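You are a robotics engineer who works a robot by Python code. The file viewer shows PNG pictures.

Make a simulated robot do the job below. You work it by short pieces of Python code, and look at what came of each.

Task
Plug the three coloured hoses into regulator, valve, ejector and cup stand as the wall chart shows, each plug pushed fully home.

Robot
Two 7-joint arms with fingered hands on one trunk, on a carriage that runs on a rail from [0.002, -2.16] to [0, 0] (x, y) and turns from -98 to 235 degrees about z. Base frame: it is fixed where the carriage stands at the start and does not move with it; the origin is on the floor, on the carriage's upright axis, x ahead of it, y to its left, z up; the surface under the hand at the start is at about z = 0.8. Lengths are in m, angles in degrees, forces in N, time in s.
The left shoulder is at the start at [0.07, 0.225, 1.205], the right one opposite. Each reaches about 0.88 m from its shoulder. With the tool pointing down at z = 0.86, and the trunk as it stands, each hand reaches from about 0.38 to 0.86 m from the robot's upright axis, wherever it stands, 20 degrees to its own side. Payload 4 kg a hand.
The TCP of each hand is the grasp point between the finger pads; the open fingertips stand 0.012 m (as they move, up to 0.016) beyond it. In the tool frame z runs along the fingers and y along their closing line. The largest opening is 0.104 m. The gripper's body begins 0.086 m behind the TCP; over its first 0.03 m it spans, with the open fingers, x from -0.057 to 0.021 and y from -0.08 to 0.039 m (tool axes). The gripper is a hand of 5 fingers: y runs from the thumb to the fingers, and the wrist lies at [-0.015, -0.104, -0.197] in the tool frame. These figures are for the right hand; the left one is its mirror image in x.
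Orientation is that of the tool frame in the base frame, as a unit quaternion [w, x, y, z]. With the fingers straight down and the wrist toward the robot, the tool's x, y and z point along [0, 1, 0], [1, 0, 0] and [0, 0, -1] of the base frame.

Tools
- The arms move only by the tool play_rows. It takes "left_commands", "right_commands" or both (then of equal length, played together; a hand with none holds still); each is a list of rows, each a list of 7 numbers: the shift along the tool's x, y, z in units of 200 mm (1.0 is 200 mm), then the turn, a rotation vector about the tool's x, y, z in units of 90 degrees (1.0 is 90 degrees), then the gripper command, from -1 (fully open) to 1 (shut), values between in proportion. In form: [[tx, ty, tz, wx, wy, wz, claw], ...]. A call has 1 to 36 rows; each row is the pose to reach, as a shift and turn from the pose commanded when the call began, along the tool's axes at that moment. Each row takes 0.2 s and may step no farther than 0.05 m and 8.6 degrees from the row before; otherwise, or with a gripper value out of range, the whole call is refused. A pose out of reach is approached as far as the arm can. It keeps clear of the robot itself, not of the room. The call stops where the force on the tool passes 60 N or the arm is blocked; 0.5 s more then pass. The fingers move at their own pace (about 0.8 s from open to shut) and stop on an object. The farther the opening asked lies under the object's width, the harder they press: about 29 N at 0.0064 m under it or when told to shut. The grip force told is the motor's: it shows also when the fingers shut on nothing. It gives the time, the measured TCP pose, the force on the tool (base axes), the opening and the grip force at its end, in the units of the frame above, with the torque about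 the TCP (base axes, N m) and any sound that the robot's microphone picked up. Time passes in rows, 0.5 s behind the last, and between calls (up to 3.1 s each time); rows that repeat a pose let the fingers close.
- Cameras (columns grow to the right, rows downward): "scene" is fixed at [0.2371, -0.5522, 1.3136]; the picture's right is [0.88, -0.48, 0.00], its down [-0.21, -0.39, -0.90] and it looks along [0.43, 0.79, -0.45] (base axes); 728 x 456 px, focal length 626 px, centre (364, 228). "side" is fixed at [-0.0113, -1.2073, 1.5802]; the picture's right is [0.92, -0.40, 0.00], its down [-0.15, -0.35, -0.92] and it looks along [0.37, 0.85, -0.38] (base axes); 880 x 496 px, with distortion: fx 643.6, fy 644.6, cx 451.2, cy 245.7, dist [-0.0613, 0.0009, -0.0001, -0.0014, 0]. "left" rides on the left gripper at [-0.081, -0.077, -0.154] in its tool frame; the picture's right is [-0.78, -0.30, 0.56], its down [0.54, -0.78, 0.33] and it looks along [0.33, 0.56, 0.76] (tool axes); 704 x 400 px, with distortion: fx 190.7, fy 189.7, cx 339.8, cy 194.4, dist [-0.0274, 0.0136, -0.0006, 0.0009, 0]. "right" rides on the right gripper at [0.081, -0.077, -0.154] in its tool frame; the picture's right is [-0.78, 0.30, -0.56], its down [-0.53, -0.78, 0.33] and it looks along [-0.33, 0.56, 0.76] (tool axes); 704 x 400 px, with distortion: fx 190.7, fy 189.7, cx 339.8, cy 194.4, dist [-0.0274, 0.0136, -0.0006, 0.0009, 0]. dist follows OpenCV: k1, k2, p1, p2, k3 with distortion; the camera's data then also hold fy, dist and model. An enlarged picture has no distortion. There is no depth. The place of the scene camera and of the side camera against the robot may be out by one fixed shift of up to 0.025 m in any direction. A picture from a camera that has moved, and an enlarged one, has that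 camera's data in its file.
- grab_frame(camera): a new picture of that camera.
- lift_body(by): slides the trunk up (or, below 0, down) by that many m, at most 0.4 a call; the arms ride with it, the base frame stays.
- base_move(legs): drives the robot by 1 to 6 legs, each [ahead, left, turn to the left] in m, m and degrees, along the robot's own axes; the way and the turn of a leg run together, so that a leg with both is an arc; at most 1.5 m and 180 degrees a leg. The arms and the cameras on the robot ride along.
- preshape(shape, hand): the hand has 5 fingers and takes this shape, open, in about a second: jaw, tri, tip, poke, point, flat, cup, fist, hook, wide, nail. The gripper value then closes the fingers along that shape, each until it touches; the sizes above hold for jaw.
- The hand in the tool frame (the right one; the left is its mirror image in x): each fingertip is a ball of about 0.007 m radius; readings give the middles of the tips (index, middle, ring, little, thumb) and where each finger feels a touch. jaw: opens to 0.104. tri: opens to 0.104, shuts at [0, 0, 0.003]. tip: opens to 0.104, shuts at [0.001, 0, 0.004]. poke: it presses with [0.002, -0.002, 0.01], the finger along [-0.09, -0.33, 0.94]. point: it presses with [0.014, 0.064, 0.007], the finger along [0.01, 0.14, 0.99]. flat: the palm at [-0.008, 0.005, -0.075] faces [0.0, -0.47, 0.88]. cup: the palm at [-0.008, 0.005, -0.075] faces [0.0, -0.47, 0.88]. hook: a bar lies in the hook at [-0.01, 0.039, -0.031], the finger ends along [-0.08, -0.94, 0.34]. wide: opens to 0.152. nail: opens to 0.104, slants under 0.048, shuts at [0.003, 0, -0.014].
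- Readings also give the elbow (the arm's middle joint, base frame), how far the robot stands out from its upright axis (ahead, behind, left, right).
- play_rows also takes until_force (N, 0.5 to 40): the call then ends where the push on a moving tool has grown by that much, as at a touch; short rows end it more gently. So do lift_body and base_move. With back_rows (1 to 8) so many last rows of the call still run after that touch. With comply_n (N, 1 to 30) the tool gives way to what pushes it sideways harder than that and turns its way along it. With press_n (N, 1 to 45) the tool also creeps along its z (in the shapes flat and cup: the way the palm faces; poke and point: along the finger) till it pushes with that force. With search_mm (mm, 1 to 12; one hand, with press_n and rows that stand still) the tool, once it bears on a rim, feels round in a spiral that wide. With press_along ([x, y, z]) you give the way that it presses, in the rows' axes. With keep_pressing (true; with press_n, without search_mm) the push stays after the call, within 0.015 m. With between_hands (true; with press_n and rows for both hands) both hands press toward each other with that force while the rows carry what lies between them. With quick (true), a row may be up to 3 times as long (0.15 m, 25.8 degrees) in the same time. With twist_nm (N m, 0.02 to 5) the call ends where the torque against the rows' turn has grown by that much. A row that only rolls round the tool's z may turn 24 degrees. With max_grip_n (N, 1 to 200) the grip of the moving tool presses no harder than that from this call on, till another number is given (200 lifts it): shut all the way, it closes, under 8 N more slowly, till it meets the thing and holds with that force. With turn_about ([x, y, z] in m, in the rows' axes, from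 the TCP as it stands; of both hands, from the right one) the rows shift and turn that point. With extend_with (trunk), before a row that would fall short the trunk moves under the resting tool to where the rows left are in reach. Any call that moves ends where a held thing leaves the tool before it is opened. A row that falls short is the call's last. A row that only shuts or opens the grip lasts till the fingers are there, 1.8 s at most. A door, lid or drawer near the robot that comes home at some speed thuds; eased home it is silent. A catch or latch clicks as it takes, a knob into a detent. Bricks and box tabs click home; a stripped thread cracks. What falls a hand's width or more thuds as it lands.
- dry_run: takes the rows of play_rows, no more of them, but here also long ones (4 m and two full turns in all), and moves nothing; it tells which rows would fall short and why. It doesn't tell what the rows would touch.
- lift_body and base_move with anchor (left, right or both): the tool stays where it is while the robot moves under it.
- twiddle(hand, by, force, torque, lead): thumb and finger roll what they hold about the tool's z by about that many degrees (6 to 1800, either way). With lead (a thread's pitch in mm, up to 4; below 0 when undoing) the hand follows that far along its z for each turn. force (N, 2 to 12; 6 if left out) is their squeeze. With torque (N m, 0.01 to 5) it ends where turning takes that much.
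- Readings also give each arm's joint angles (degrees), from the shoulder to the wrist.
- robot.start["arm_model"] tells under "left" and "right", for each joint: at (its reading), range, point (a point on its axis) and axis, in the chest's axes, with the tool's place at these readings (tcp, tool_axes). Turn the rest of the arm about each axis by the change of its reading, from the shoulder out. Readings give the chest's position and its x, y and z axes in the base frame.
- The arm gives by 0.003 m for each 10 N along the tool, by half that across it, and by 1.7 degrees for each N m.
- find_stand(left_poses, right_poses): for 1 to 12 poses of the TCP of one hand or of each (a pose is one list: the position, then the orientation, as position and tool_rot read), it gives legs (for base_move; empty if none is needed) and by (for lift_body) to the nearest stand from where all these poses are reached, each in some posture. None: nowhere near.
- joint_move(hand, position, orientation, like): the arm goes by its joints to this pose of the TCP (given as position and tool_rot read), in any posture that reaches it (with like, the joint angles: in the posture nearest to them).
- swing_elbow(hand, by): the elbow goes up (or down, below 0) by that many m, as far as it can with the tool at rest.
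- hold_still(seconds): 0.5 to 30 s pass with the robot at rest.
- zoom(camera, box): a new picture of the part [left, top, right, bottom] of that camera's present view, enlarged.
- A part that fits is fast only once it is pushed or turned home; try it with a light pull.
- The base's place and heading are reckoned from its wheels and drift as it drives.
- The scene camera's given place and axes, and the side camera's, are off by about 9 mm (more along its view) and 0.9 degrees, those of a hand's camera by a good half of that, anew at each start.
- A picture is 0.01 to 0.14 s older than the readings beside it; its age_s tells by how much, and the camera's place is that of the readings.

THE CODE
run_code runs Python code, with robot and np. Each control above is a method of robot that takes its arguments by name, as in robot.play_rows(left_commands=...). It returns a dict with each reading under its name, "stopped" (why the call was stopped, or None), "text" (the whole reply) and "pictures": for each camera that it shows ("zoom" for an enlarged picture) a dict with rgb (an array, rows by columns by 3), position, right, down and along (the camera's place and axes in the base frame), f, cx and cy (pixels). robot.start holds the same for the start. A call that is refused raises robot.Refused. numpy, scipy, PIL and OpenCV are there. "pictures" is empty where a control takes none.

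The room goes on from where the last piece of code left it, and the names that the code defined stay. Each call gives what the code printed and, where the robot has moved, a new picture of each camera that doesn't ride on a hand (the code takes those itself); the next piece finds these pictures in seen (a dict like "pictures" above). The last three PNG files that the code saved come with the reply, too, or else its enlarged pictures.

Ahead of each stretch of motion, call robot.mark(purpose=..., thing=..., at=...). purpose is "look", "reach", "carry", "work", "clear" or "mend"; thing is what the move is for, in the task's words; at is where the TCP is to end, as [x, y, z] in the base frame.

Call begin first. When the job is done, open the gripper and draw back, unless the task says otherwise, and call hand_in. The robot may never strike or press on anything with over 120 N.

Request:
begin()

```text
The code runs in /workdir/runs/start0.
clock: 0.0
left_position: [0.3772, 0.4993, 1.1217]
left_tool_rot: [0.0, 0.707, 0.707, -0.001]
left_force: [-0.2, 0.3, -0.2]
left_wrist_torque: [0.02, 0.02, 0.01]
left_opening: 0.1037
left_gripper_force: 0.1
left_shape: jaw
left_fingertips: [[-0.0059, 0.0583, 0.0036], [0.0106, 0.0587, 0.0043], [0.0283, 0.0602, -0.0007], [0.0431, 0.0572, -0.0191], [0.0006, -0.0594, 0.0027]]
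left_joint angles: [-22.5, 68.7, 62.5, 118.9, 81.3, -96.2, 9.7]
left_elbow: [0.0393, 0.548, 1.1018]
right_position: [0.6216, 0.0509, 1.1442]
right_tool_rot: [0.0, 0.707, 0.708, 0.0]
right_force: [-0.1, -0.8, 0.4]
right_wrist_torque: [0.02, -0.01, 0.01]
right_opening: 0.1036
right_gripper_force: 0.1
right_shape: jaw
right_fingertips: [[0.0065, 0.058, 0.003], [-0.011, 0.0595, 0.0036], [-0.0275, 0.0591, -0.0005], [-0.0429, 0.057, -0.0186], [-0.0002, -0.06, 0.0021]]
right_joint angles: [107.2, 8.8, -90.3, 78.5, -108.6, 83.0, -109.1]
right_elbow: [0.3931, -0.2571, 1.3063]
trunk travel left (down, up): [-0.7, 0.24]
robot x, y, heading: [-0.0016, 0.0017, -0.4]
stands out: [0.699, 0.228, 0.61, 2.38]
chest position: [-0.0001, 0.0001, 1.2051]
chest axes: [[1.0, 0.0, 0.0], [0.0, 1.0, 0.0], [0.0, 0.0, 1.0]]
at 0 s; pictures: scene, side
```

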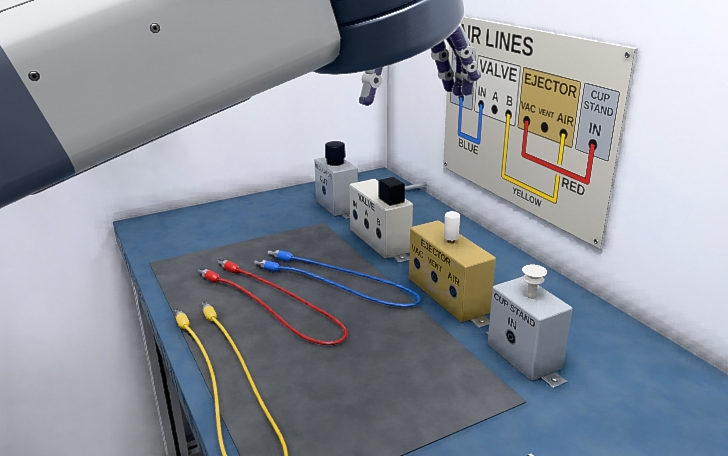

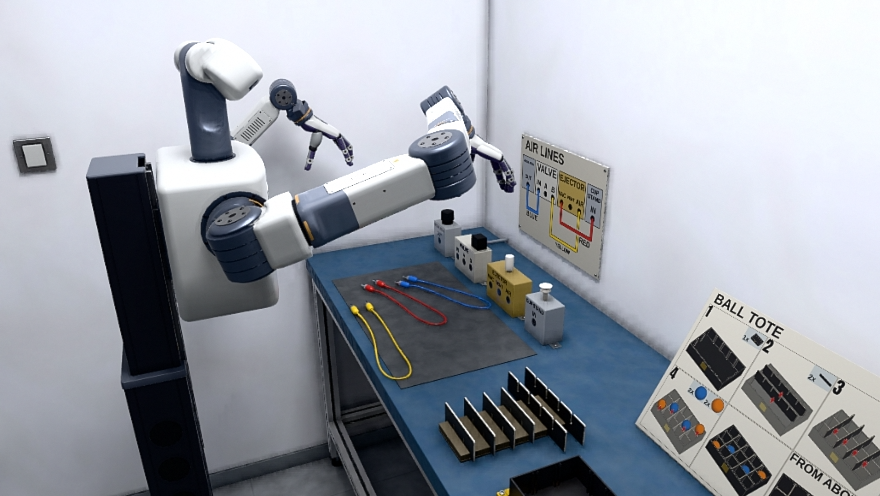

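```python
from PIL import Image
import json
print(robot.start.keys())
for k,v in robot.start['pictures'].items():
    print(k,{a:b for a,b in v.items() if a!='rgb'})
print(robot.start['arm_model'])
def save(p,name):
    Image.fromarray(np.asarray(p['rgb']).astype(np.uint8)).save(name)
z=robot.zoom(camera='side',box=[500,125,660,285]); p=z['pictures']['zoom']; save(p,'a.png'); print({a:b for a,b in p.items() if a!='rgb'}, p['rgb'].shape)
z=robot.zoom(camera='scene',box=[160,230,320,340]); p=z['pictures']['zoom']; save(p,'b.png')
z=robot.zoom(camera='scene',box=[300,130,500,330]); p=z['pictures']['zoom']; save(p,'c.png')
```

```text
dict_keys(['stopped', 'text', 'clock', 'left_position', 'left_tool_rot', 'left_force', 'left_wrist_torque', 'left_opening', 'left_gripper_force', 'left_shape', 'left_fingertips', 'left_joint angles', 'left_elbow', 'right_position', 'right_tool_rot', 'right_force', 'right_wrist_torque', 'right_opening', 'right_gripper_force', 'right_shape', 'right_fingertips', 'right_joint angles', 'right_elbow', 'trunk travel left (down, up)', 'robot x, y, heading', 'stands out', 'chest position', 'chest axes', 'pictures', 'arm_model'])
scene {'position': array([ 0.2371, -0.5522,  1.3136]), 'right': array([ 0.8796, -0.4758,  0.    ]), 'down': array([-0.2119, -0.3917, -0.8954]), 'along': array([ 0.426 ,  0.7875, -0.4453]), 'f': 626.4, 'cx': 364.0, 'cy': 228.0, 'age_s': 0.024}
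right {'position': array([0.5465, 0.1315, 1.3004]), 'right': array([ 0.2964, -0.7767,  0.5558]), 'down': array([-0.777 , -0.5345, -0.3325]), 'along': array([ 0.5553, -0.3333, -0.7619]), 'f': 190.7, 'cx': 339.8, 'cy': 194.4, 'fy': 189.7, 'dist': array([-0.0274,  0.0136, -0.0006,  0.0009,  0.    ]), 'model': 'radial', 'age_s': 0.023}
left {'position': array([0.299 , 0.4196, 1.2753]), 'right': array([-0.2964, -0.7752, -0.5579]), 'down': array([-0.7763,  0.5358, -0.332 ]), 'along': array([ 0.5563,  0.3347, -0.7606]), 'f': 190.7, 'cx': 339.8, 'cy': 194.4, 'fy': 189.7, 'dist': array([-0.0274,  0.0136, -0.0006,  0.0009,  0.    ]), 'model': 'radial', 'age_s': 0.034}
side {'position': array([-0.0113, -1.2073,  1.5802]), 'right': array([ 0.9153, -0.4028,  0.    ]), 'down': array([-0.1537, -0.3493, -0.9243]), 'along': array([ 0.3723,  0.846 , -0.3816]), 'f': 643.6, 'cx': 451.2, 'cy': 245.7, 'fy': 644.6, 'dist': array([-0.0613,  0.0009, -0.0001, -0.0014,  0.    ]), 'model': 'radial', 'age_s': 0.03}
{'left': {'at': [-22.51, 68.67, 62.49, 118.9, 81.28, -96.18, 9.68], 'range': [[-66.0, 170.0], [-23.0, 147.0], [-147.0, 147.0], [2.0, 144.0], [-164.0, 164.0], [-115.0, 115.0], [-172.0, 172.0]], 'point': [[0.07, 0.155, 0.0], [0.07, 0.225, 0.0], [0.0558, 0.32, -0.0343], [0.0375, 0.5482, -0.1025], [0.1157, 0.5504, -0.0335], [0.2719, 0.5139, 0.1136], [0.305, 0.5139, 0.0696]], 'axis': [[0.0, -1.0, 0.0], [0.9238, 0.0, -0.3828], [0.1392, -0.9315, 0.336], [0.6547, -0.168, -0.737], [-0.7177, 0.1678, -0.6758], [-0.1351, -0.9856, -0.1012], [-0.6019, 0.0005, 0.7985]], 'slides': [False, False, False, False, False, False, False], 'tcp': [0.3764, 0.4988, -0.0837], 'tool_axes': [[0.0009, 1.0, 0.0], [1.0, -0.0009, 0.0002], [0.0002, 0.0, -1.0]]}, 'right': {'at': [107.16, 8.78, -90.28, 78.48, -108.63, 82.98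, -109.08], 'range': [[-66.0, 170.0], [-23.0, 147.0], [-147.0, 147.0], [2.0, 144.0], [-164.0, 164.0], [-115.0, 115.0], [-172.0, 172.0]], 'point': [[0.07, -0.155, 0.0], [0.07, -0.225, 0.0], [0.1663, -0.2406, 0.0298], [0.394, -0.2572, 0.1], [0.446, -0.1681, 0.1155], [0.5184, 0.036, 0.1368], [0.5515, 0.036, 0.0929]], 'axis': [[0.0, -1.0, 0.0], [0.2951, 0.0, -0.9555], [0.9442, -0.1527, 0.2917], [-0.2944, 0.0049, 0.9557], [0.333, 0.9379, 0.0978], [-0.7548, 0.3273, -0.5685], [0.6016, 0.0, -0.7988]], 'slides': [False, False, False, False, False, False, False], 'tcp': [0.6228, 0.051, -0.0604], 'tool_axes': [[0.0004, 1.0, 0.0003], [1.0, -0.0004, -0.0002], [-0.0002, 0.0003, -1.0]]}}
{'position': array([-0.0113, -1.2073,  1.5802]), 'right': array([ 0.9153, -0.4028,  0.    ]), 'down': array([-0.1537, -0.3493, -0.9243]), 'along': array([ 0.3723,  0.846 , -0.3816]), 'f': 1985.2, 'cx': 39.1, 'cy': 375.3, 'age_s': 0.03} (497, 880, 3)
at 0 s; pictures: a.png, b.png, c.png
```

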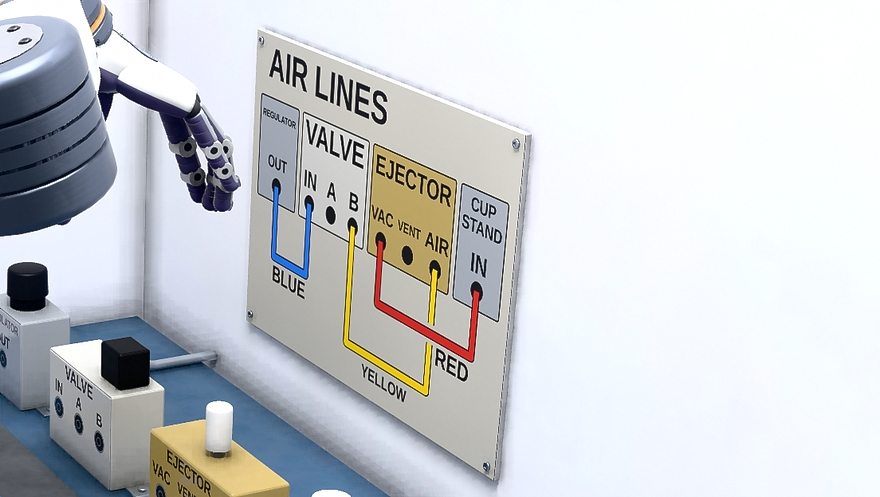

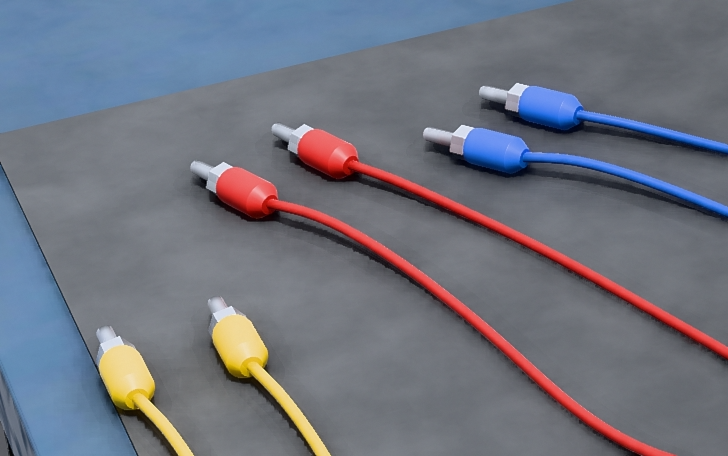

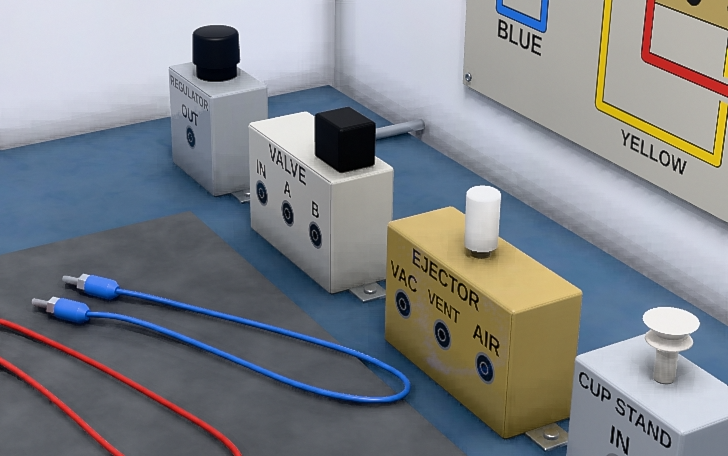

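```python
for c in ['left','right']:
    z=robot.grab_frame(camera=c); p=z['pictures'][c]; 
    Image.fromarray(p['rgb']).resize((1408,800),Image.LANCZOS).save(c+'.png')
z=robot.zoom(camera='side',box=[330,200,590,400]); p=z['pictures']['zoom']; save(p,'c.png')
```

```text
at 0 s; pictures: left.png, right.png, c.png
```

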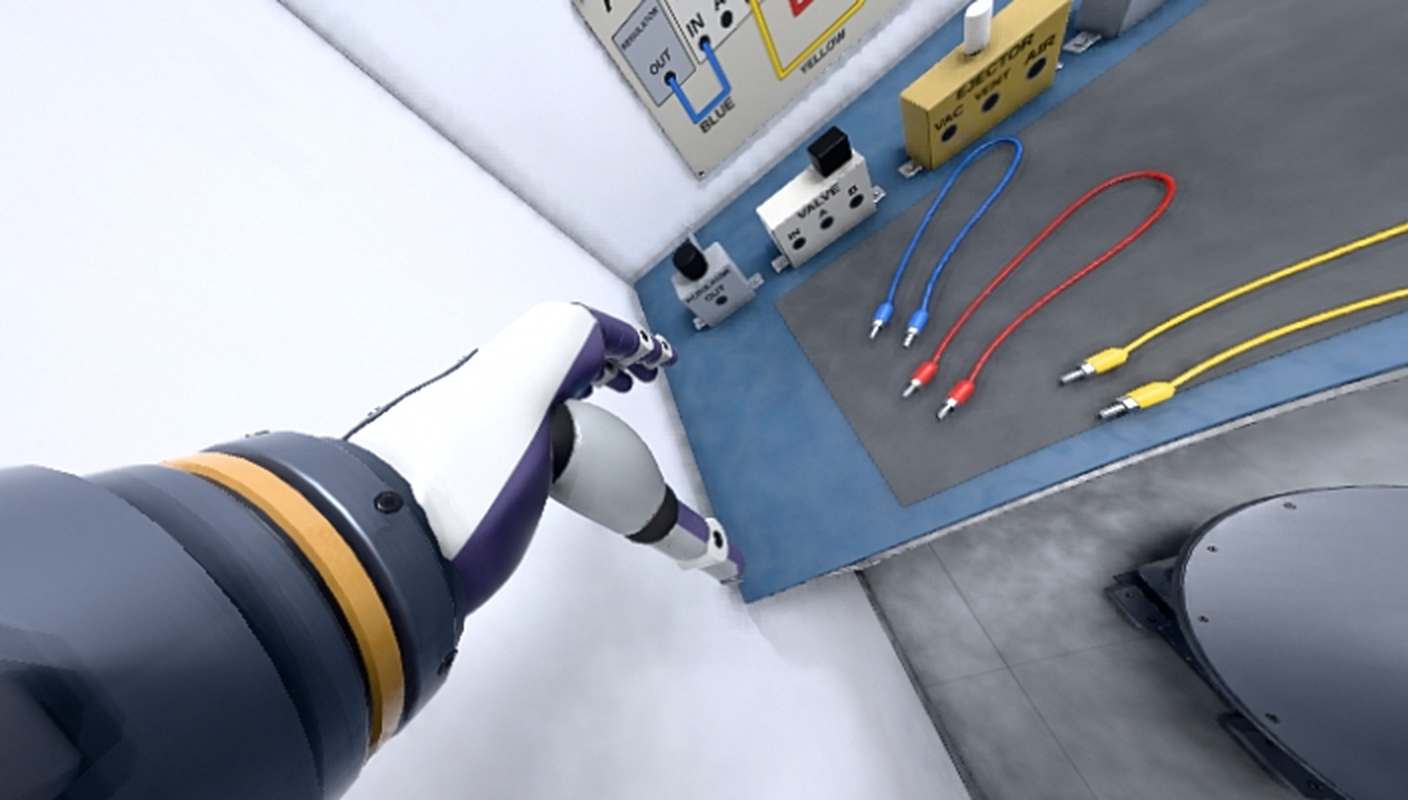

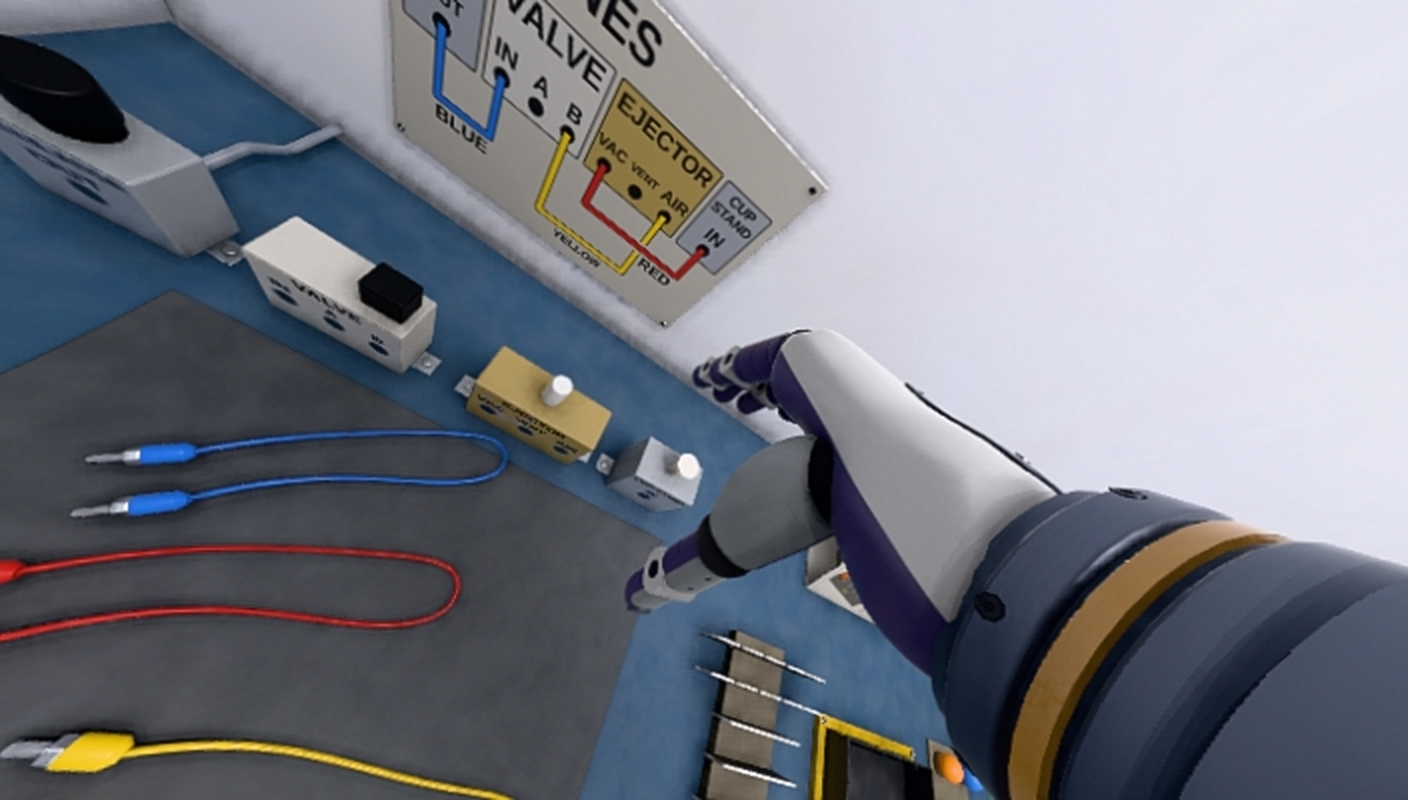

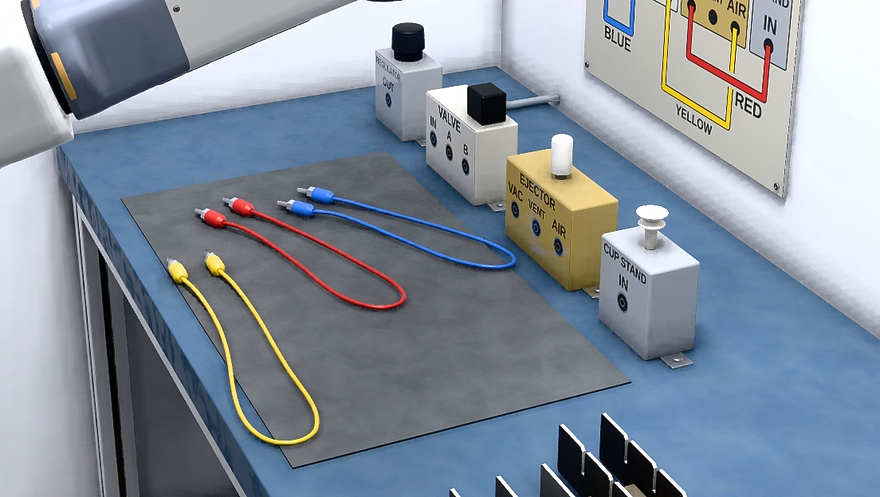

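```python
import cv2
from scipy.spatial.transform import Rotation as Rot
from PIL import ImageDraw
def cam(p): return {a:(np.array(b) if isinstance(b,(list,np.ndarray)) else b) for a,b in p.items() if a!='rgb'}
def ray(p,u,v):
    f=p['f']; fy=p.get('fy',f)
    if p.get('dist') is not None:
        K=np.array([[f,0,p['cx']],[0,fy,p['cy']],[0,0,1.]])
        xy=cv2.undistortPointsIter(np.array([[[u,v]]],float),K,np.array(p['dist'],float),None,None,(3,100,1e-10))[0,0]
    else: xy=np.array([(u-p['cx'])/f,(v-p['cy'])/fy])
    d=xy[0]*np.array(p['right'])+xy[1]*np.array(p['down'])+np.array(p['along'])
    return np.array(p['position']),d/np.linalg.norm(d)
def proj(p,X):
    X=np.atleast_2d(X)-np.array(p['position'])
    c=np.stack([X@p['right'],X@p['down'],X@p['along']],1)
    f=p['f']; fy=p.get('fy',f)
    K=np.array([[f,0,p['cx']],[0,fy,p['cy']],[0,0,1.]])
    d=np.array(p['dist'],float) if p.get('dist') is not None else np.zeros(5)
    return cv2.projectPoints(c,np.zeros(3),np.zeros(3),K,d)[0][:,0]
def onz(p,u,v,z):
    o,d=ray(p,u,v); return o+d*(z-o[2])/d[2]
def tri(rs):
    A=np.zeros((3,3));b=np.zeros(3)
    for o,d in rs:
        M=np.eye(3)-np.outer(d,d);A+=M;b+=M@o
    X=np.linalg.solve(A,b)
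    return X,[round(float(np.linalg.norm(np.cross(X-o,d))),4) for o,d in rs]
Z={}
def zoom(name,c,box,sv=True):
    p=robot.zoom(camera=c,box=[float(b) for b in box])['pictures']['zoom']; Z[name]=p; 
    if sv: save(p,name+'.png')
    return p
np.set_printoptions(precision=4,suppress=True,linewidth=160)
zoom('L1','left',[325,70,465,190]); zoom('L2','left',[420,0,590,100]); zoom('L3','left',[420,130,600,230])
for k in ['L1','L2','L3']: print(cam(Z[k]),Z[k]['rgb'].shape)
```

```text
{'position': array([0.299 , 0.4196, 1.2753]), 'right': array([-0.2964, -0.7752, -0.5579]), 'down': array([-0.7763,  0.5358, -0.332 ]), 'along': array([ 0.5563,  0.3347, -0.7606]), 'f': 620.4, 'cx': 170.5, 'cy': 411.2, 'age_s': 0.034} (397, 704, 3)
{'position': array([0.299 , 0.4196, 1.2753]), 'right': array([-0.2964, -0.7752, -0.5579]), 'down': array([-0.7763,  0.5358, -0.332 ]), 'along': array([ 0.5563,  0.3347, -0.7606]), 'f': 735.4, 'cx': -284.8, 'cy': 761.1, 'age_s': 0.034} (397, 704, 3)
{'position': array([0.299 , 0.4196, 1.2753]), 'right': array([-0.2964, -0.7752, -0.5579]), 'down': array([-0.7763,  0.5358, -0.332 ]), 'along': array([ 0.5563,  0.3347, -0.7606]), 'f': 743.9, 'cx': -312.7, 'cy': 254.9, 'age_s': 0.034} (397, 704, 3)
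at 0 s; pictures: L1.png, L2.png, L3.png
```

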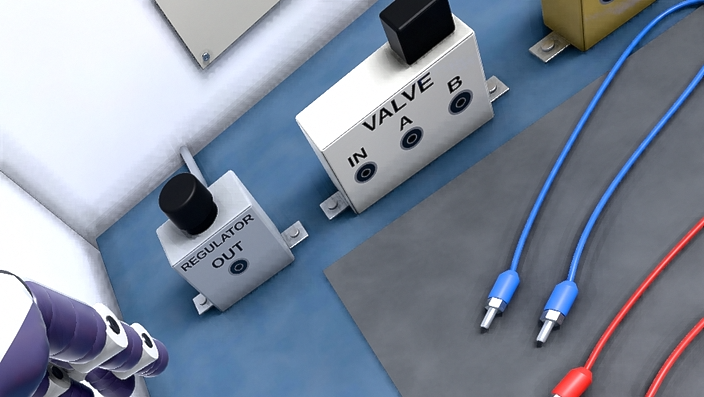

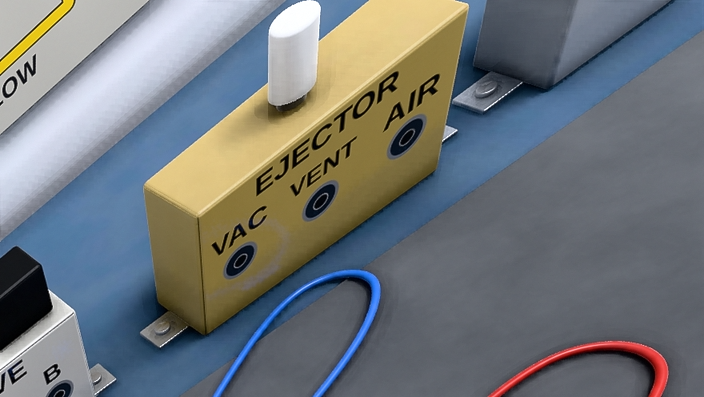

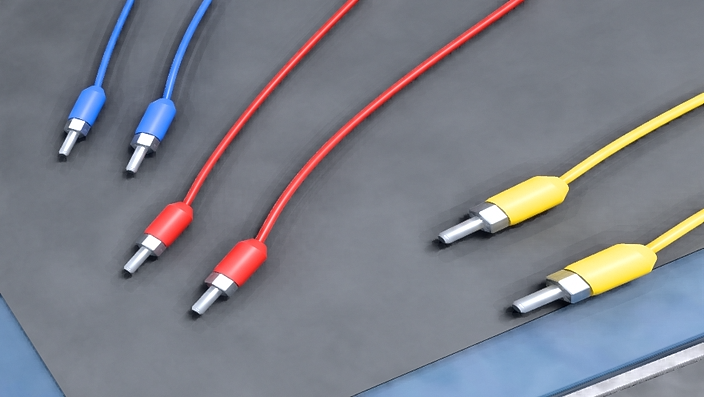

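```python
zoom('R1','right',[100,90,250,200]); zoom('R2','right',[220,160,370,265]); zoom('R3','right',[0,195,160,310])
```

```text
at 0 s; pictures: R1.png, R2.png, R3.png
```

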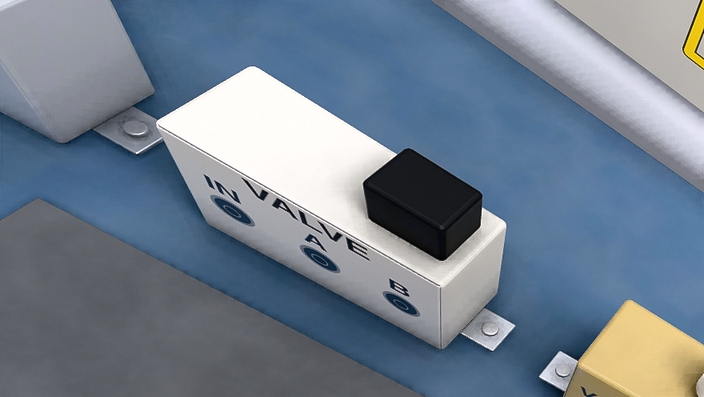

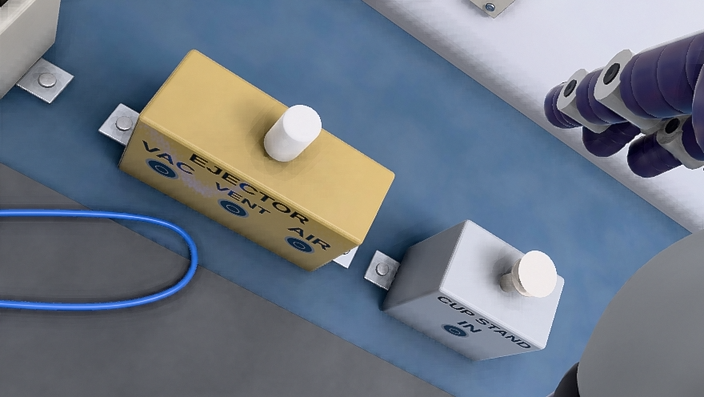

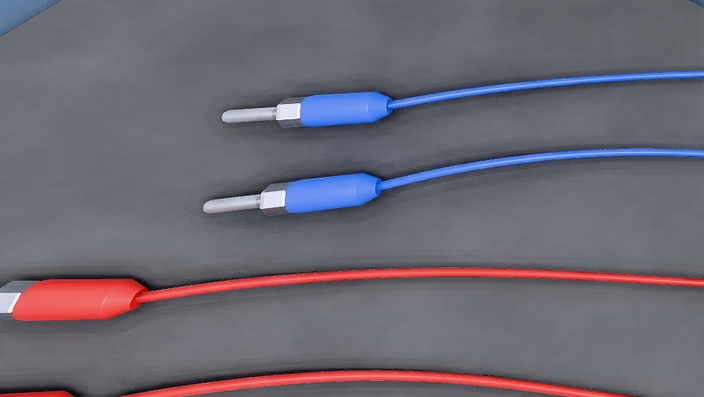

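```python
zoom('S1','scene',[300,150,440,260]); zoom('S2','scene',[400,235,580,385]); zoom('S3','scene',[160,235,320,340])
```

```text
at 0 s; pictures: S1.png, S2.png, S3.png
```

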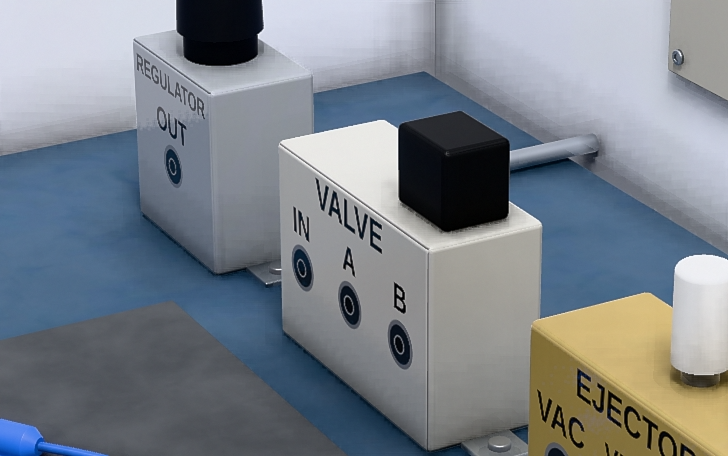

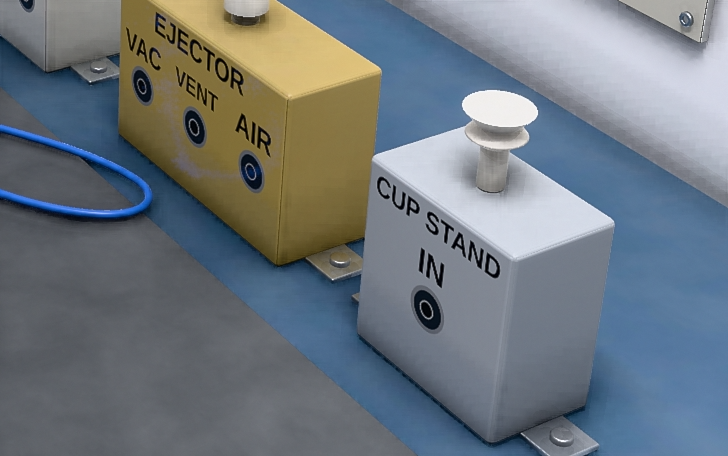

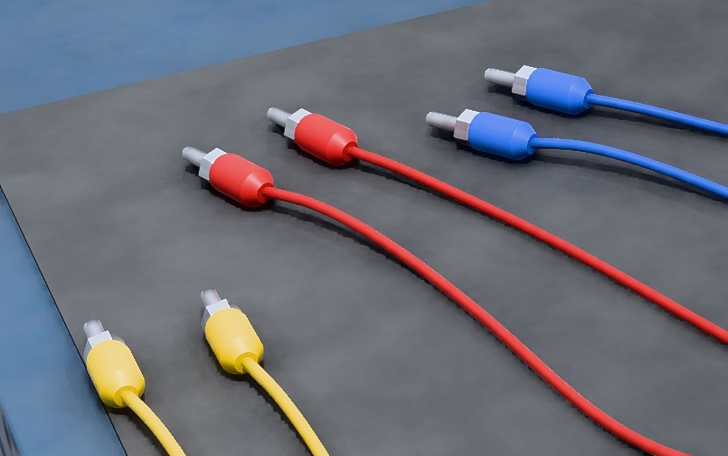

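```python
zoom('D1','side',[420,205,540,305]); zoom('D2','side',[470,260,580,360]); zoom('D3','side',[325,255,445,335])
```

```text
at 0 s; pictures: D1.png, D2.png, D3.png
```

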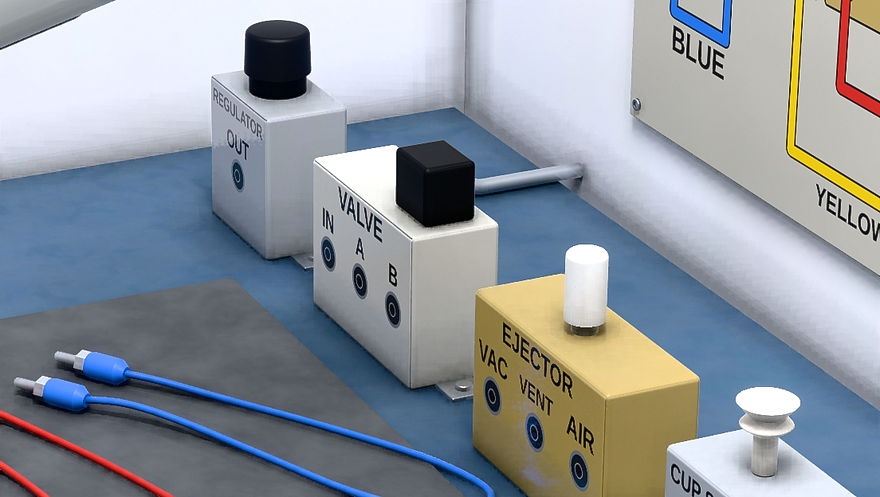

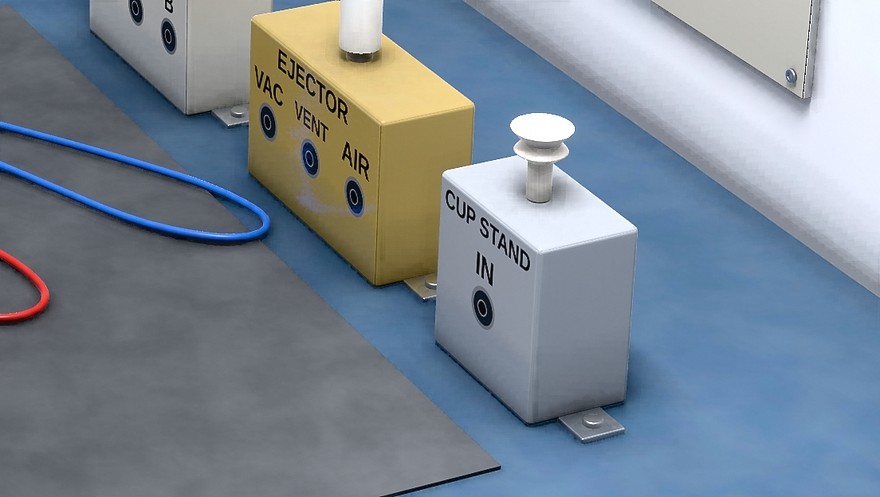

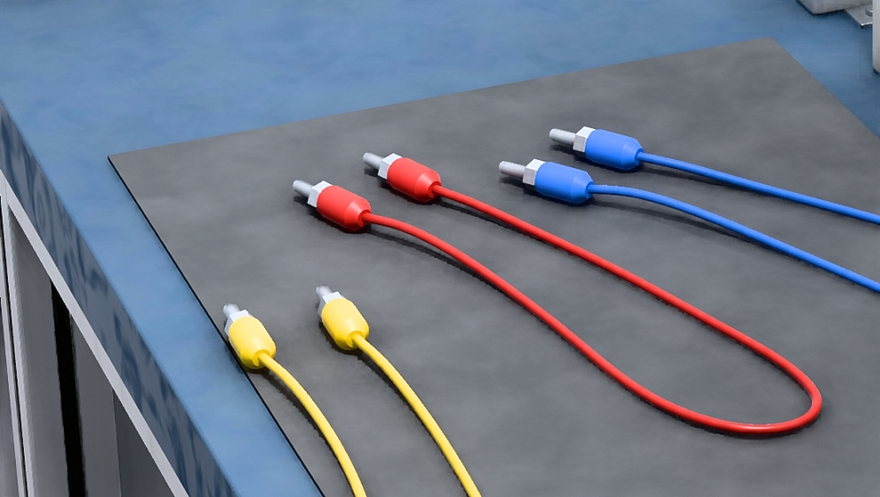

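```python
from scipy.optimize import least_squares
OBS={
'OUT':dict(L1=(238.5,266.5),S1=(173,166),D1=(237.5,176)),
'vIN':dict(L1=(365.5,172),R1=(232,210),S1=(302,267),D1=(328.5,253.5)),
'vA':dict(L1=(411.5,138),R1=(321,259),S1=(349,305),D1=(360,281)),
'vB':dict(L1=(460.5,101.5),R1=(401,303),S1=(399.5,344),D1=(393,310)),
'VAC':dict(L2=(240,260.5),R2=(162,168.5),S2=(142,86.5),D1=(492,396),D2=(268,122)),
'VENT':dict(L2=(320.5,201.5),R2=(232.5,208.5),S2=(195,127),D1=(535,432),D2=(310.5,158)),
'AIR':dict(L2=(406.5,137.5),R2=(300,245),S2=(251.5,172),D1=(579,470),D2=(354.5,196.5)),
'cIN':dict(R2=(455,331),S2=(427,309),D2=(483,307)),
'matFL':dict(L1=(323.5,272),R1=(39,198),S1=(172,301),D1=(232,279),D3=(771,38)),
'b1t':dict(L3=(63,156),R3=(223,117),S3=(486,74),D3=(551,133)),
'b1r':dict(L3=(98,87),R3=(390,104),S3=(590,98),D3=(640,156)),
'b2t':dict(L3=(131,173),R3=(204,208),S3=(428,118),D3=(501,167)),
'b2r':dict(L3=(167,99),R3=(380,185),S3=(534,143),D3=(591,188)),
'r1t':dict(L3=(128,272),S3=(269,113),D3=(364,157)),
'r1r':dict(L3=(187,204),R3=(142,297),S3=(352,152),D3=(436,189)),
'r2t':dict(L3=(196,313),S3=(185,152),D3=(295,185)),
'r2r':dict(L3=(261,240),S3=(267,192),D3=(366,217)),
'y1t':dict(L3=(441,238),S3=(208,294),D3=(322,291)),
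'y1r':dict(L3=(564,180),S3=(247,363),D3=(357,340)),
'y2t':dict(L3=(516,307),S3=(92,326),D3=(229,309)),
'y2r':dict(L3=(651,249),S3=(126,396),D3=(264,358)),
'boltV':dict(R1=(490,328),S1=(499,441),D1=(462,385)),
'chBL':dict(L1=(206,57),S1=(678,57),D1=(636,105)),
'chBR':dict(R2=(491,7),S2=(686,19),D2=(791,76)),
'vTL':dict(L1=(296,117),R1=(157,123),S1=(280,143),D1=(314,160)),
'eTL':dict(L2=(198,217),R2=(139,117),S1=(532,322),D1=(475,291),D2=(251,18)),
}
for k,o in OBS.items():
    print(k,*tri([ray(Z[n],*uv) for n,uv in o.items()]))
```

```text
OUT [0.7065 0.4923 0.8355] [0.0065, 0.0075, 0.009]
vIN [0.7058 0.357  0.8369] [0.005, 0.0001, 0.0059, 0.0074]
vA [0.7054 0.3128 0.8372] [0.0047, 0.0009, 0.0054, 0.0071]
vB [0.705  0.2689 0.8377] [0.0043, 0.0006, 0.0048, 0.0067]
VAC [0.7024 0.1467 0.8393] [0.0038, 0.0023, 0.0048, 0.0043, 0.004]
VENT [0.7021 0.0988 0.8399] [0.0031, 0.0018, 0.0044, 0.0035, 0.0034]
AIR [0.7017 0.0508 0.8405] [0.0029, 0.0023, 0.0038, 0.0034, 0.0032]
cIN [ 0.7004 -0.0763  0.8431] [0.0005, 0.0022, 0.0027]
matFL [0.6746 0.433  0.7957] [0.0056, 0.0013, 0.0085, 0.0061, 0.0062]
b1t [0.5357 0.3584 0.8022] [0.0045, 0.0026, 0.0072, 0.0074]
b1r [0.5637 0.3179 0.8034] [0.0043, 0.0019, 0.0066, 0.0073]
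b2t [0.503  0.3352 0.8018] [0.0041, 0.0034, 0.0073, 0.0068]
b2r [0.5314 0.2948 0.8038] [0.0041, 0.0022, 0.0066, 0.0071]
r1t [0.4524 0.3716 0.7998] [0.0034, 0.0065, 0.0091]
r1r [0.4691 0.3242 0.8022] [0.0043, 0.0036, 0.0076, 0.0071]
r2t [0.4157 0.3576 0.7992] [0.0027, 0.0065, 0.0088]
r2r [0.4337 0.3105 0.8014] [0.0026, 0.0062, 0.0083]
y1t [0.3958 0.2535 0.8006] [0.0017, 0.0061, 0.0076]
y1r [0.3952 0.2038 0.8021] [0.0013, 0.0059, 0.007]
y2t [0.3558 0.254  0.8   ] [0.0014, 0.0066, 0.0078]
y2r [0.3556 0.2046 0.8017] [0.0007, 0.0061, 0.0066]
boltV [0.7298 0.2318 0.802 ] [0.0016, 0.0048, 0.0059]
chBL [0.9375 0.4086 0.8769] [0.0057, 0.0069, 0.0064]
chBR [0.9342 0.012  0.8806] [0.0019, 0.0013, 0.0023]
vTL [0.7105 0.3775 0.8965] [0.0296, 0.006, 0.0132, 0.0142]
eTL [0.7033 0.1701 0.8902] [0.0036, 0.0027, 0.0051, 0.0046, 0.0043]
at 0 s; pictures: none, as the robot has not moved
```

```python
OBS['vTL']['L1']=(322,152)
CAMOF={'L':'left','R':'right','S':'scene','D':'side'}
# correction expressed in the camera's own axes (persist for hand cameras)
def corr(p,c):
    M=np.stack([p['right'],p['down'],p['along']],1)
    U,_,Vt=np.linalg.svd(M); M=U@Vt
    M2=M@Rot.from_rotvec(c[:3]).as_matrix()
    q={k:v for k,v in p.items() if k!='rgb'}
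    q['position']=np.array(p['position'])+M@c[3:6]; q['right'],q['down'],q['along']=M2.T
    return q
zoom('F1','scene',[350,0,500,115]); zoom('F2','side',[470,130,540,200]); zoom('F3','side',[290,110,370,180])
st=robot.start
def Rq(q): return Rot.from_quat([q[1],q[2],q[3],q[0]]).as_matrix()
def tips(st,h): return np.array(st[h+'_position'])+np.array(st[h+'_fingertips'])@Rq(st[h+'_tool_rot']).T
def mark(name,pts,out,p=None,col=(255,0,0)):
    im=Image.fromarray(Z[name]['rgb']); d=ImageDraw.Draw(im)
    for u,v in proj(p if p is not None else Z[name],pts):
        d.line([u-6,v,u+6,v],fill=col); d.line([u,v-6,u,v+6],fill=col)
    im.save(out)
mark('F1',tips(st,'right'),'F1.png'); mark('F2',tips(st,'right'),'F2.png'); mark('F3',tips(st,'left'),'F3.png')
```

```text
at 0 s; pictures: F1.png, F2.png, F3.png
```

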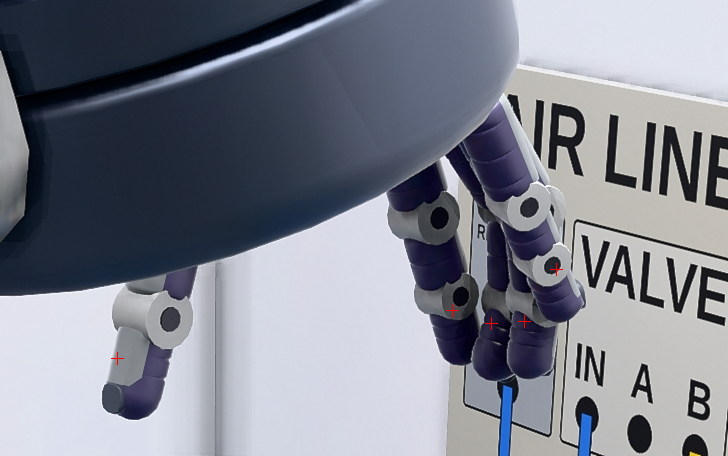

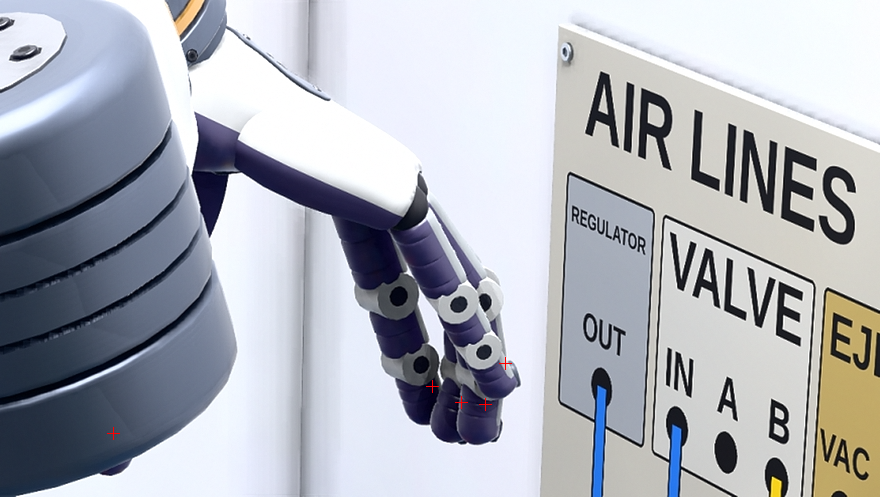

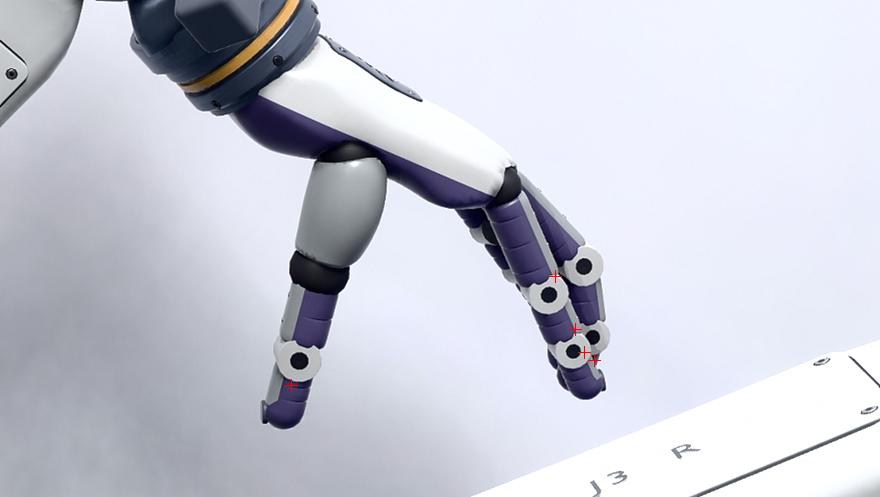

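```python
zoom('G1','right',[280,150,420,320]); zoom('G2','left',[270,140,400,305])
mark('G1',tips(st,'right'),'G1.png'); mark('G2',tips(st,'left'),'G2.png')
print(proj(Z['G1'],tips(st,'right')),proj(Z['G2'],tips(st,'left')),Z['G1']['f'],Z['G2']['f'])
```

```text
[[345.246   81.1517]
 [371.1736  97.9836]
 [399.4119 112.8435]
 [445.3418 120.9361]
 [270.2944 339.2497]] [[343.3522 101.0583]
 [318.9803 119.3593]
 [286.2026 132.6223]
 [239.3443 141.306 ]
 [419.6477 362.5238]] 438.1 451.8
at 0 s; pictures: G1.png, G2.png
```

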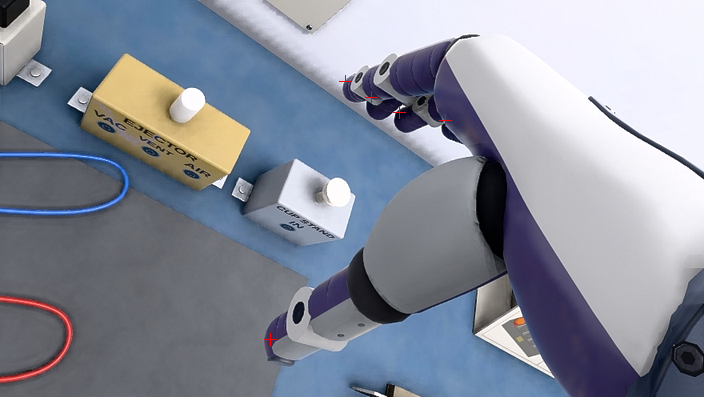

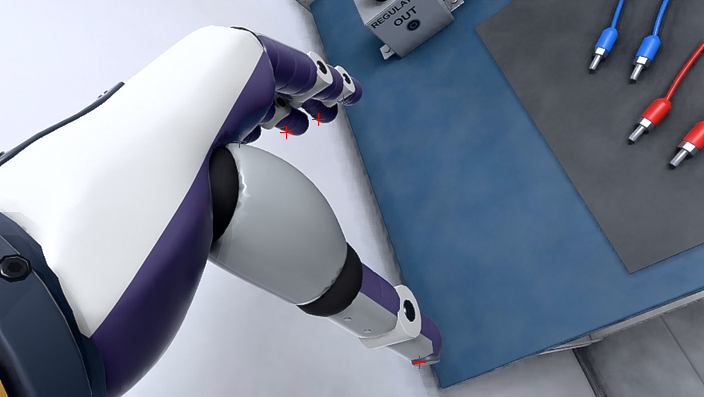

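```python
def big(name,box,out,s=4,pts=None,p=None):
    im=Image.fromarray(Z[name]['rgb']).crop(box); im=im.resize((im.width*s,im.height*s),Image.BICUBIC)
    d=ImageDraw.Draw(im)
    step=10 if s>=5 else 20
    for x in range((box[0]//step+1)*step,box[2],step):
        d.line([(x-box[0]+.5)*s,0,(x-box[0]+.5)*s,6],fill=(255,0,0)); d.text(((x-box[0])*s-6,8),str(x),fill=(255,0,0))
    for y in range((box[1]//step+1)*step,box[3],step):
        d.line([0,(y-box[1]+.5)*s,6,(y-box[1]+.5)*s],fill=(255,0,0)); d.text((8,(y-box[1])*s-4),str(y),fill=(255,0,0))
    if pts is not None:
        for u,v in proj(p if p is not None else Z[name],pts):
            u=(u-box[0])*s; v=(v-box[1])*s
            d.line([u-6,v,u+6,v],fill=(0,255,0)); d.line([u,v-6,u,v+6],fill=(0,255,0))
    im.save(out)
zoom('G3','right',[335,160,415,215]); zoom('G4','left',[275,155,355,210]); zoom('G5','right',[290,265,360,315],False); zoom('G6','left',[330,250,400,300],False)
Image.fromarray(np.vstack([Z['G5']['rgb'],Z['G6']['rgb']])).save('G56.png')
for n,h in [('G3','right'),('G4','left'),('G5','right'),('G6','left')]: print(n,Z[n]['f'],proj(Z[n],tips(st,h)).round(0).tolist())
```

```text
G3 1363.4 [[152.0, 180.0], [233.0, 232.0], [320.0, 279.0], [463.0, 304.0], [-81.0, 983.0]]
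G4 1361.0 [[469.0, 196.0], [395.0, 251.0], [296.0, 291.0], [155.0, 317.0], [698.0, 984.0]]
G5 1473.5 [[525.0, -624.0], [612.0, -568.0], [707.0, -518.0], [862.0, -490.0], [273.0, 244.0]]
G6 1482.1 [[88.0, -532.0], [8.0, -472.0], [-99.0, -428.0], [-253.0, -400.0], [339.0, 326.0]]
at 0 s; pictures: G3.png, G4.png, G56.png
```

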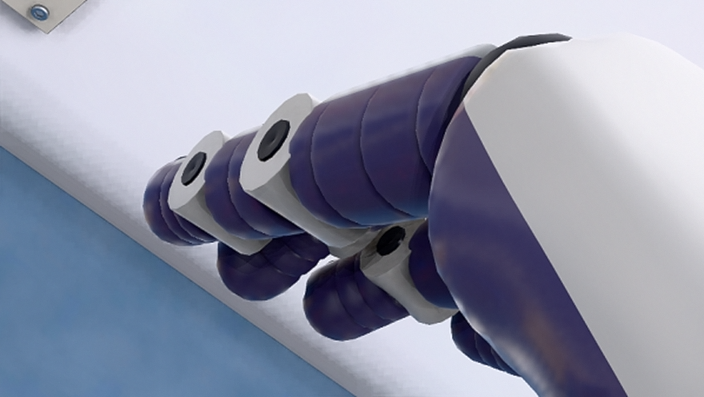

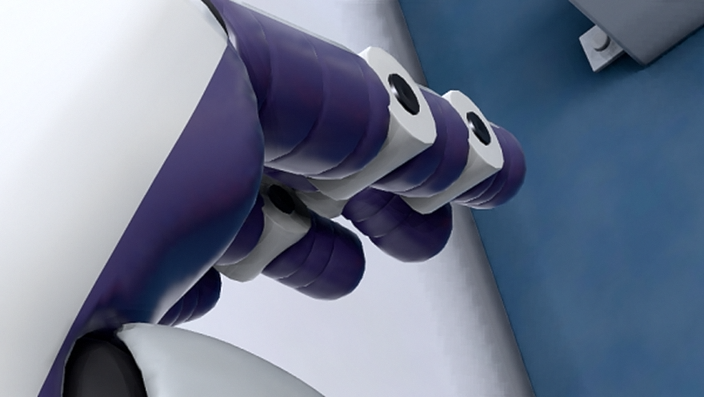

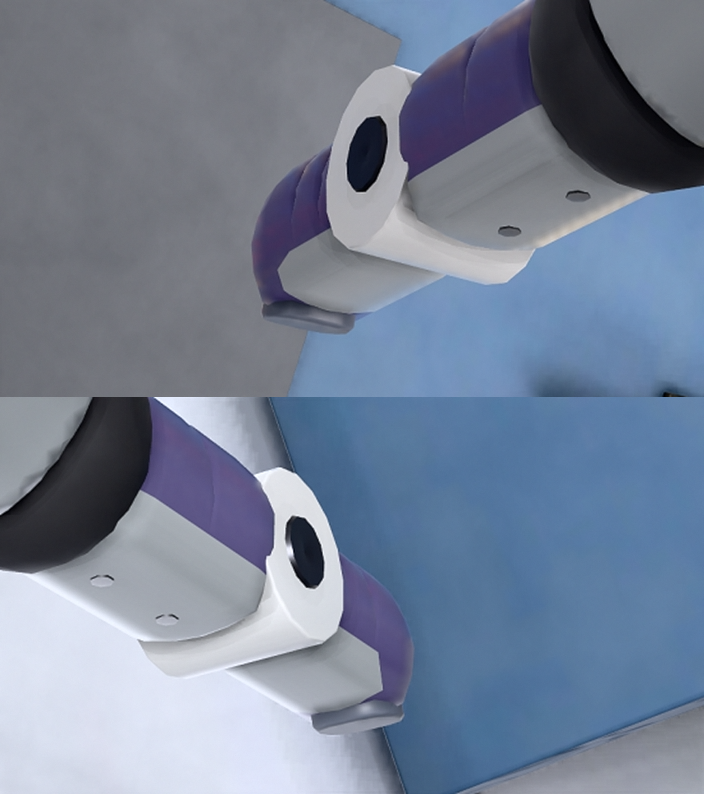

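```python
CAMN={}
for n in Z: CAMN[n]={'L':'left','R':'right','S':'scene','D':'side'}.get(n[0])
CAMN.update(F1='scene',F2='side',F3='side',G1='right',G2='left',G3='right',G4='left',G5='right',G6='left')
TR=tips(st,'right'); TL=tips(st,'left')
KNOWN=[('F1',TR[4],(138,397),4),('F1',TR[0],(456,344),4),('F1',TR[1],(493,358),4),('F1',TR[2],(530,357),4),
('F2',TR[0],(420,406),4),('F2',TR[2],(478,424),4),('F3',TL[4],(285,412),4),('F3',TL[0],(584,383),4),
('G3',TR[0],(184,203),5),('G3',TR[1],(258,260),5),('G3',TR[2],(345,299),5),('G5',TR[4],(318,252),7),
('G4',TL[0],(484,166),5),('G4',TL[1],(412,222),5),('G4',TL[2],(324,259),5),('G6',TL[4],(346,262),7)]
CN=['left','right','scene','side']
def bundle(verbose=True,extra=None):
    names=list(OBS)
    X0=np.array([tri([ray(Z[n],*uv) for n,uv in OBS[k].items()])[0] for k in names])
    def res(x):
        C={c:x[6*i:6*i+6] for i,c in enumerate(CN)}
        X=x[24:].reshape(-1,3); r=[]
        cp={}
        def g(n):
            if n not in cp: cp[n]=corr(Z[n],C[CAMN[n]])
            return cp[n]
        for k,P in zip(names,X):
            for n,uv in OBS[k].items():
                s=1.0 if not (k[0] in 'bry' and k[1] in '12') else 2.5
                r+=list((proj(g(n),P)[0]-np.array(uv)-0.0)/s)
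        for n,P,uv,s in KNOWN: r+=list((proj(g(n),P)[0]-uv)/s)
        for c in CN:
            h=c in('left','right')
            r+=list(C[c][:3]/np.radians(0.35 if h else 0.6))+list(C[c][3:]/(0.0035 if h else 0.012))
        D=dict(zip(names,X))
        if extra: r+=extra(D)
        return np.array(r)
    s=least_squares(res,np.r_[np.zeros(24),X0.ravel()],loss='soft_l1',x_scale=0.01)
    C={c:s.x[6*i:6*i+6] for i,c in enumerate(CN)}; D=dict(zip(names,s.x[24:].reshape(-1,3)))
    if verbose:
        print('rms',np.sqrt(np.mean(s.fun**2)))
        for c in CN: print(c,np.degrees(C[c][:3]),C[c][3:])
        for k in D: print(k,D[k])
    return C,D,s
def extra(D):
    r=[]
    pl=[D[k][2] for k in D if k[0] in 'bry' and k[1] in '12' and k[2]=='r']
    r+=list((np.array(pl)-np.mean(pl))/0.001)
    r.append((D['chBL'][2]-D['chBR'][2])/0.0005)
    r.append((D['vIN'][2]-D['vB'][2])/0.0002); r.append((D['VAC'][2]-D['AIR'][2])/0.0002)
    return r
C,D,s=bundle(extra=extra)
```

```text
rms 0.43388180570577967
left [-0.4241 -0.0919 -0.427 ] [-0.0021  0.0033 -0.0058]
right [ 0.4141 -0.0096 -0.043 ] [-0.0047 -0.0021 -0.0044]
scene [ 0.5421 -0.41    0.588 ] [-0.0006 -0.0003 -0.016 ]
side [0.108  0.2848 0.3474] [-0.0056 -0.0039 -0.0019]
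OUT [0.7041 0.498  0.843 ]
vIN [0.7039 0.3628 0.8433]
vA [0.7037 0.3186 0.8432]
vB [0.7037 0.275  0.8433]
VAC [0.7033 0.1525 0.8433]
VENT [0.7032 0.1046 0.8434]
AIR [0.7031 0.0566 0.8433]
cIN [ 0.703  -0.0693  0.8435]
matFL [0.674  0.4382 0.8025]
b1t [0.5327 0.3626 0.8107]
b1r [0.561  0.3228 0.8111]
b2t [0.5001 0.3395 0.8104]
b2r [0.5288 0.2997 0.8113]
r1t [0.4476 0.3745 0.8105]
r1r [0.4662 0.3283 0.8109]
r2t [0.4108 0.3603 0.8103]
r2r [0.4292 0.314  0.8112]
y1t [0.3915 0.2571 0.8103]
y1r [0.3911 0.2076 0.811 ]
y2t [0.3514 0.2573 0.8101]
y2r [0.3513 0.2081 0.8111]
boltV [0.7306 0.2396 0.8068]
chBL [0.9407 0.4171 0.8807]
chBR [0.9404 0.0196 0.8807]
vTL [0.7053 0.3848 0.894 ]
eTL [0.7044 0.1759 0.8946]
at 0 s; pictures: none, as the robot has not moved
```

```python
def cz(name,c,box,sv=True):
    p=zoom(name,c,box,sv); CAMN[name]=c; return corr(p,C[c])
def cp(name): return corr(Z[name],C[CAMN[name]])
def boxat(c,P,w,h=None):
    p=corr(robot.grab_frame(camera=c)['pictures'][c],C[c]); u,v=proj(p,P)[0]; H,W=dict(scene=(456,728),side=(496,880),left=(400,704),right=(400,704))[c]
    h=h or w*H/W
    l=min(max(u-w/2,0),W-w); t=min(max(v-h/2,0),H-h)
    return [l,t,l+w,t+h]
p1=cz('P1','right',boxat('right',(D['b2t']+D['b2r'])/2,75))
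p2=cz('P2','left',boxat('left',(D['y1t']+D['y1r'])/2,55))
p3=cz('P3','scene',boxat('scene',D['cIN'],60))
print(p1['f'],p2['f'],p3['f'])
# room
for n,uv in [('S1',(427,72)),('D1',(454,108))]: print('far-left corner',onz(cp(n),*uv,0.8))
pl=corr(robot.start['pictures']['left'],C['left'])
for uv in [(373,300),(704,183),(452,253),(318,143)]: print(uv,onz(pl,*uv,0.8))
```

```text
1714.2 2372.2 7597.1
far-left corner [0.9329 0.6485 0.8   ]
far-left corner [0.9326 0.6509 0.8   ]
(373, 300) [0.3217 0.6504 0.8   ]
(704, 183) [0.3135 0.1211 0.8   ]
(452, 253) [0.348  0.4381 0.8   ]
(318, 143) [0.9219 0.6464 0.8   ]
at 0 s; pictures: P1.png, P2.png, P3.png
```

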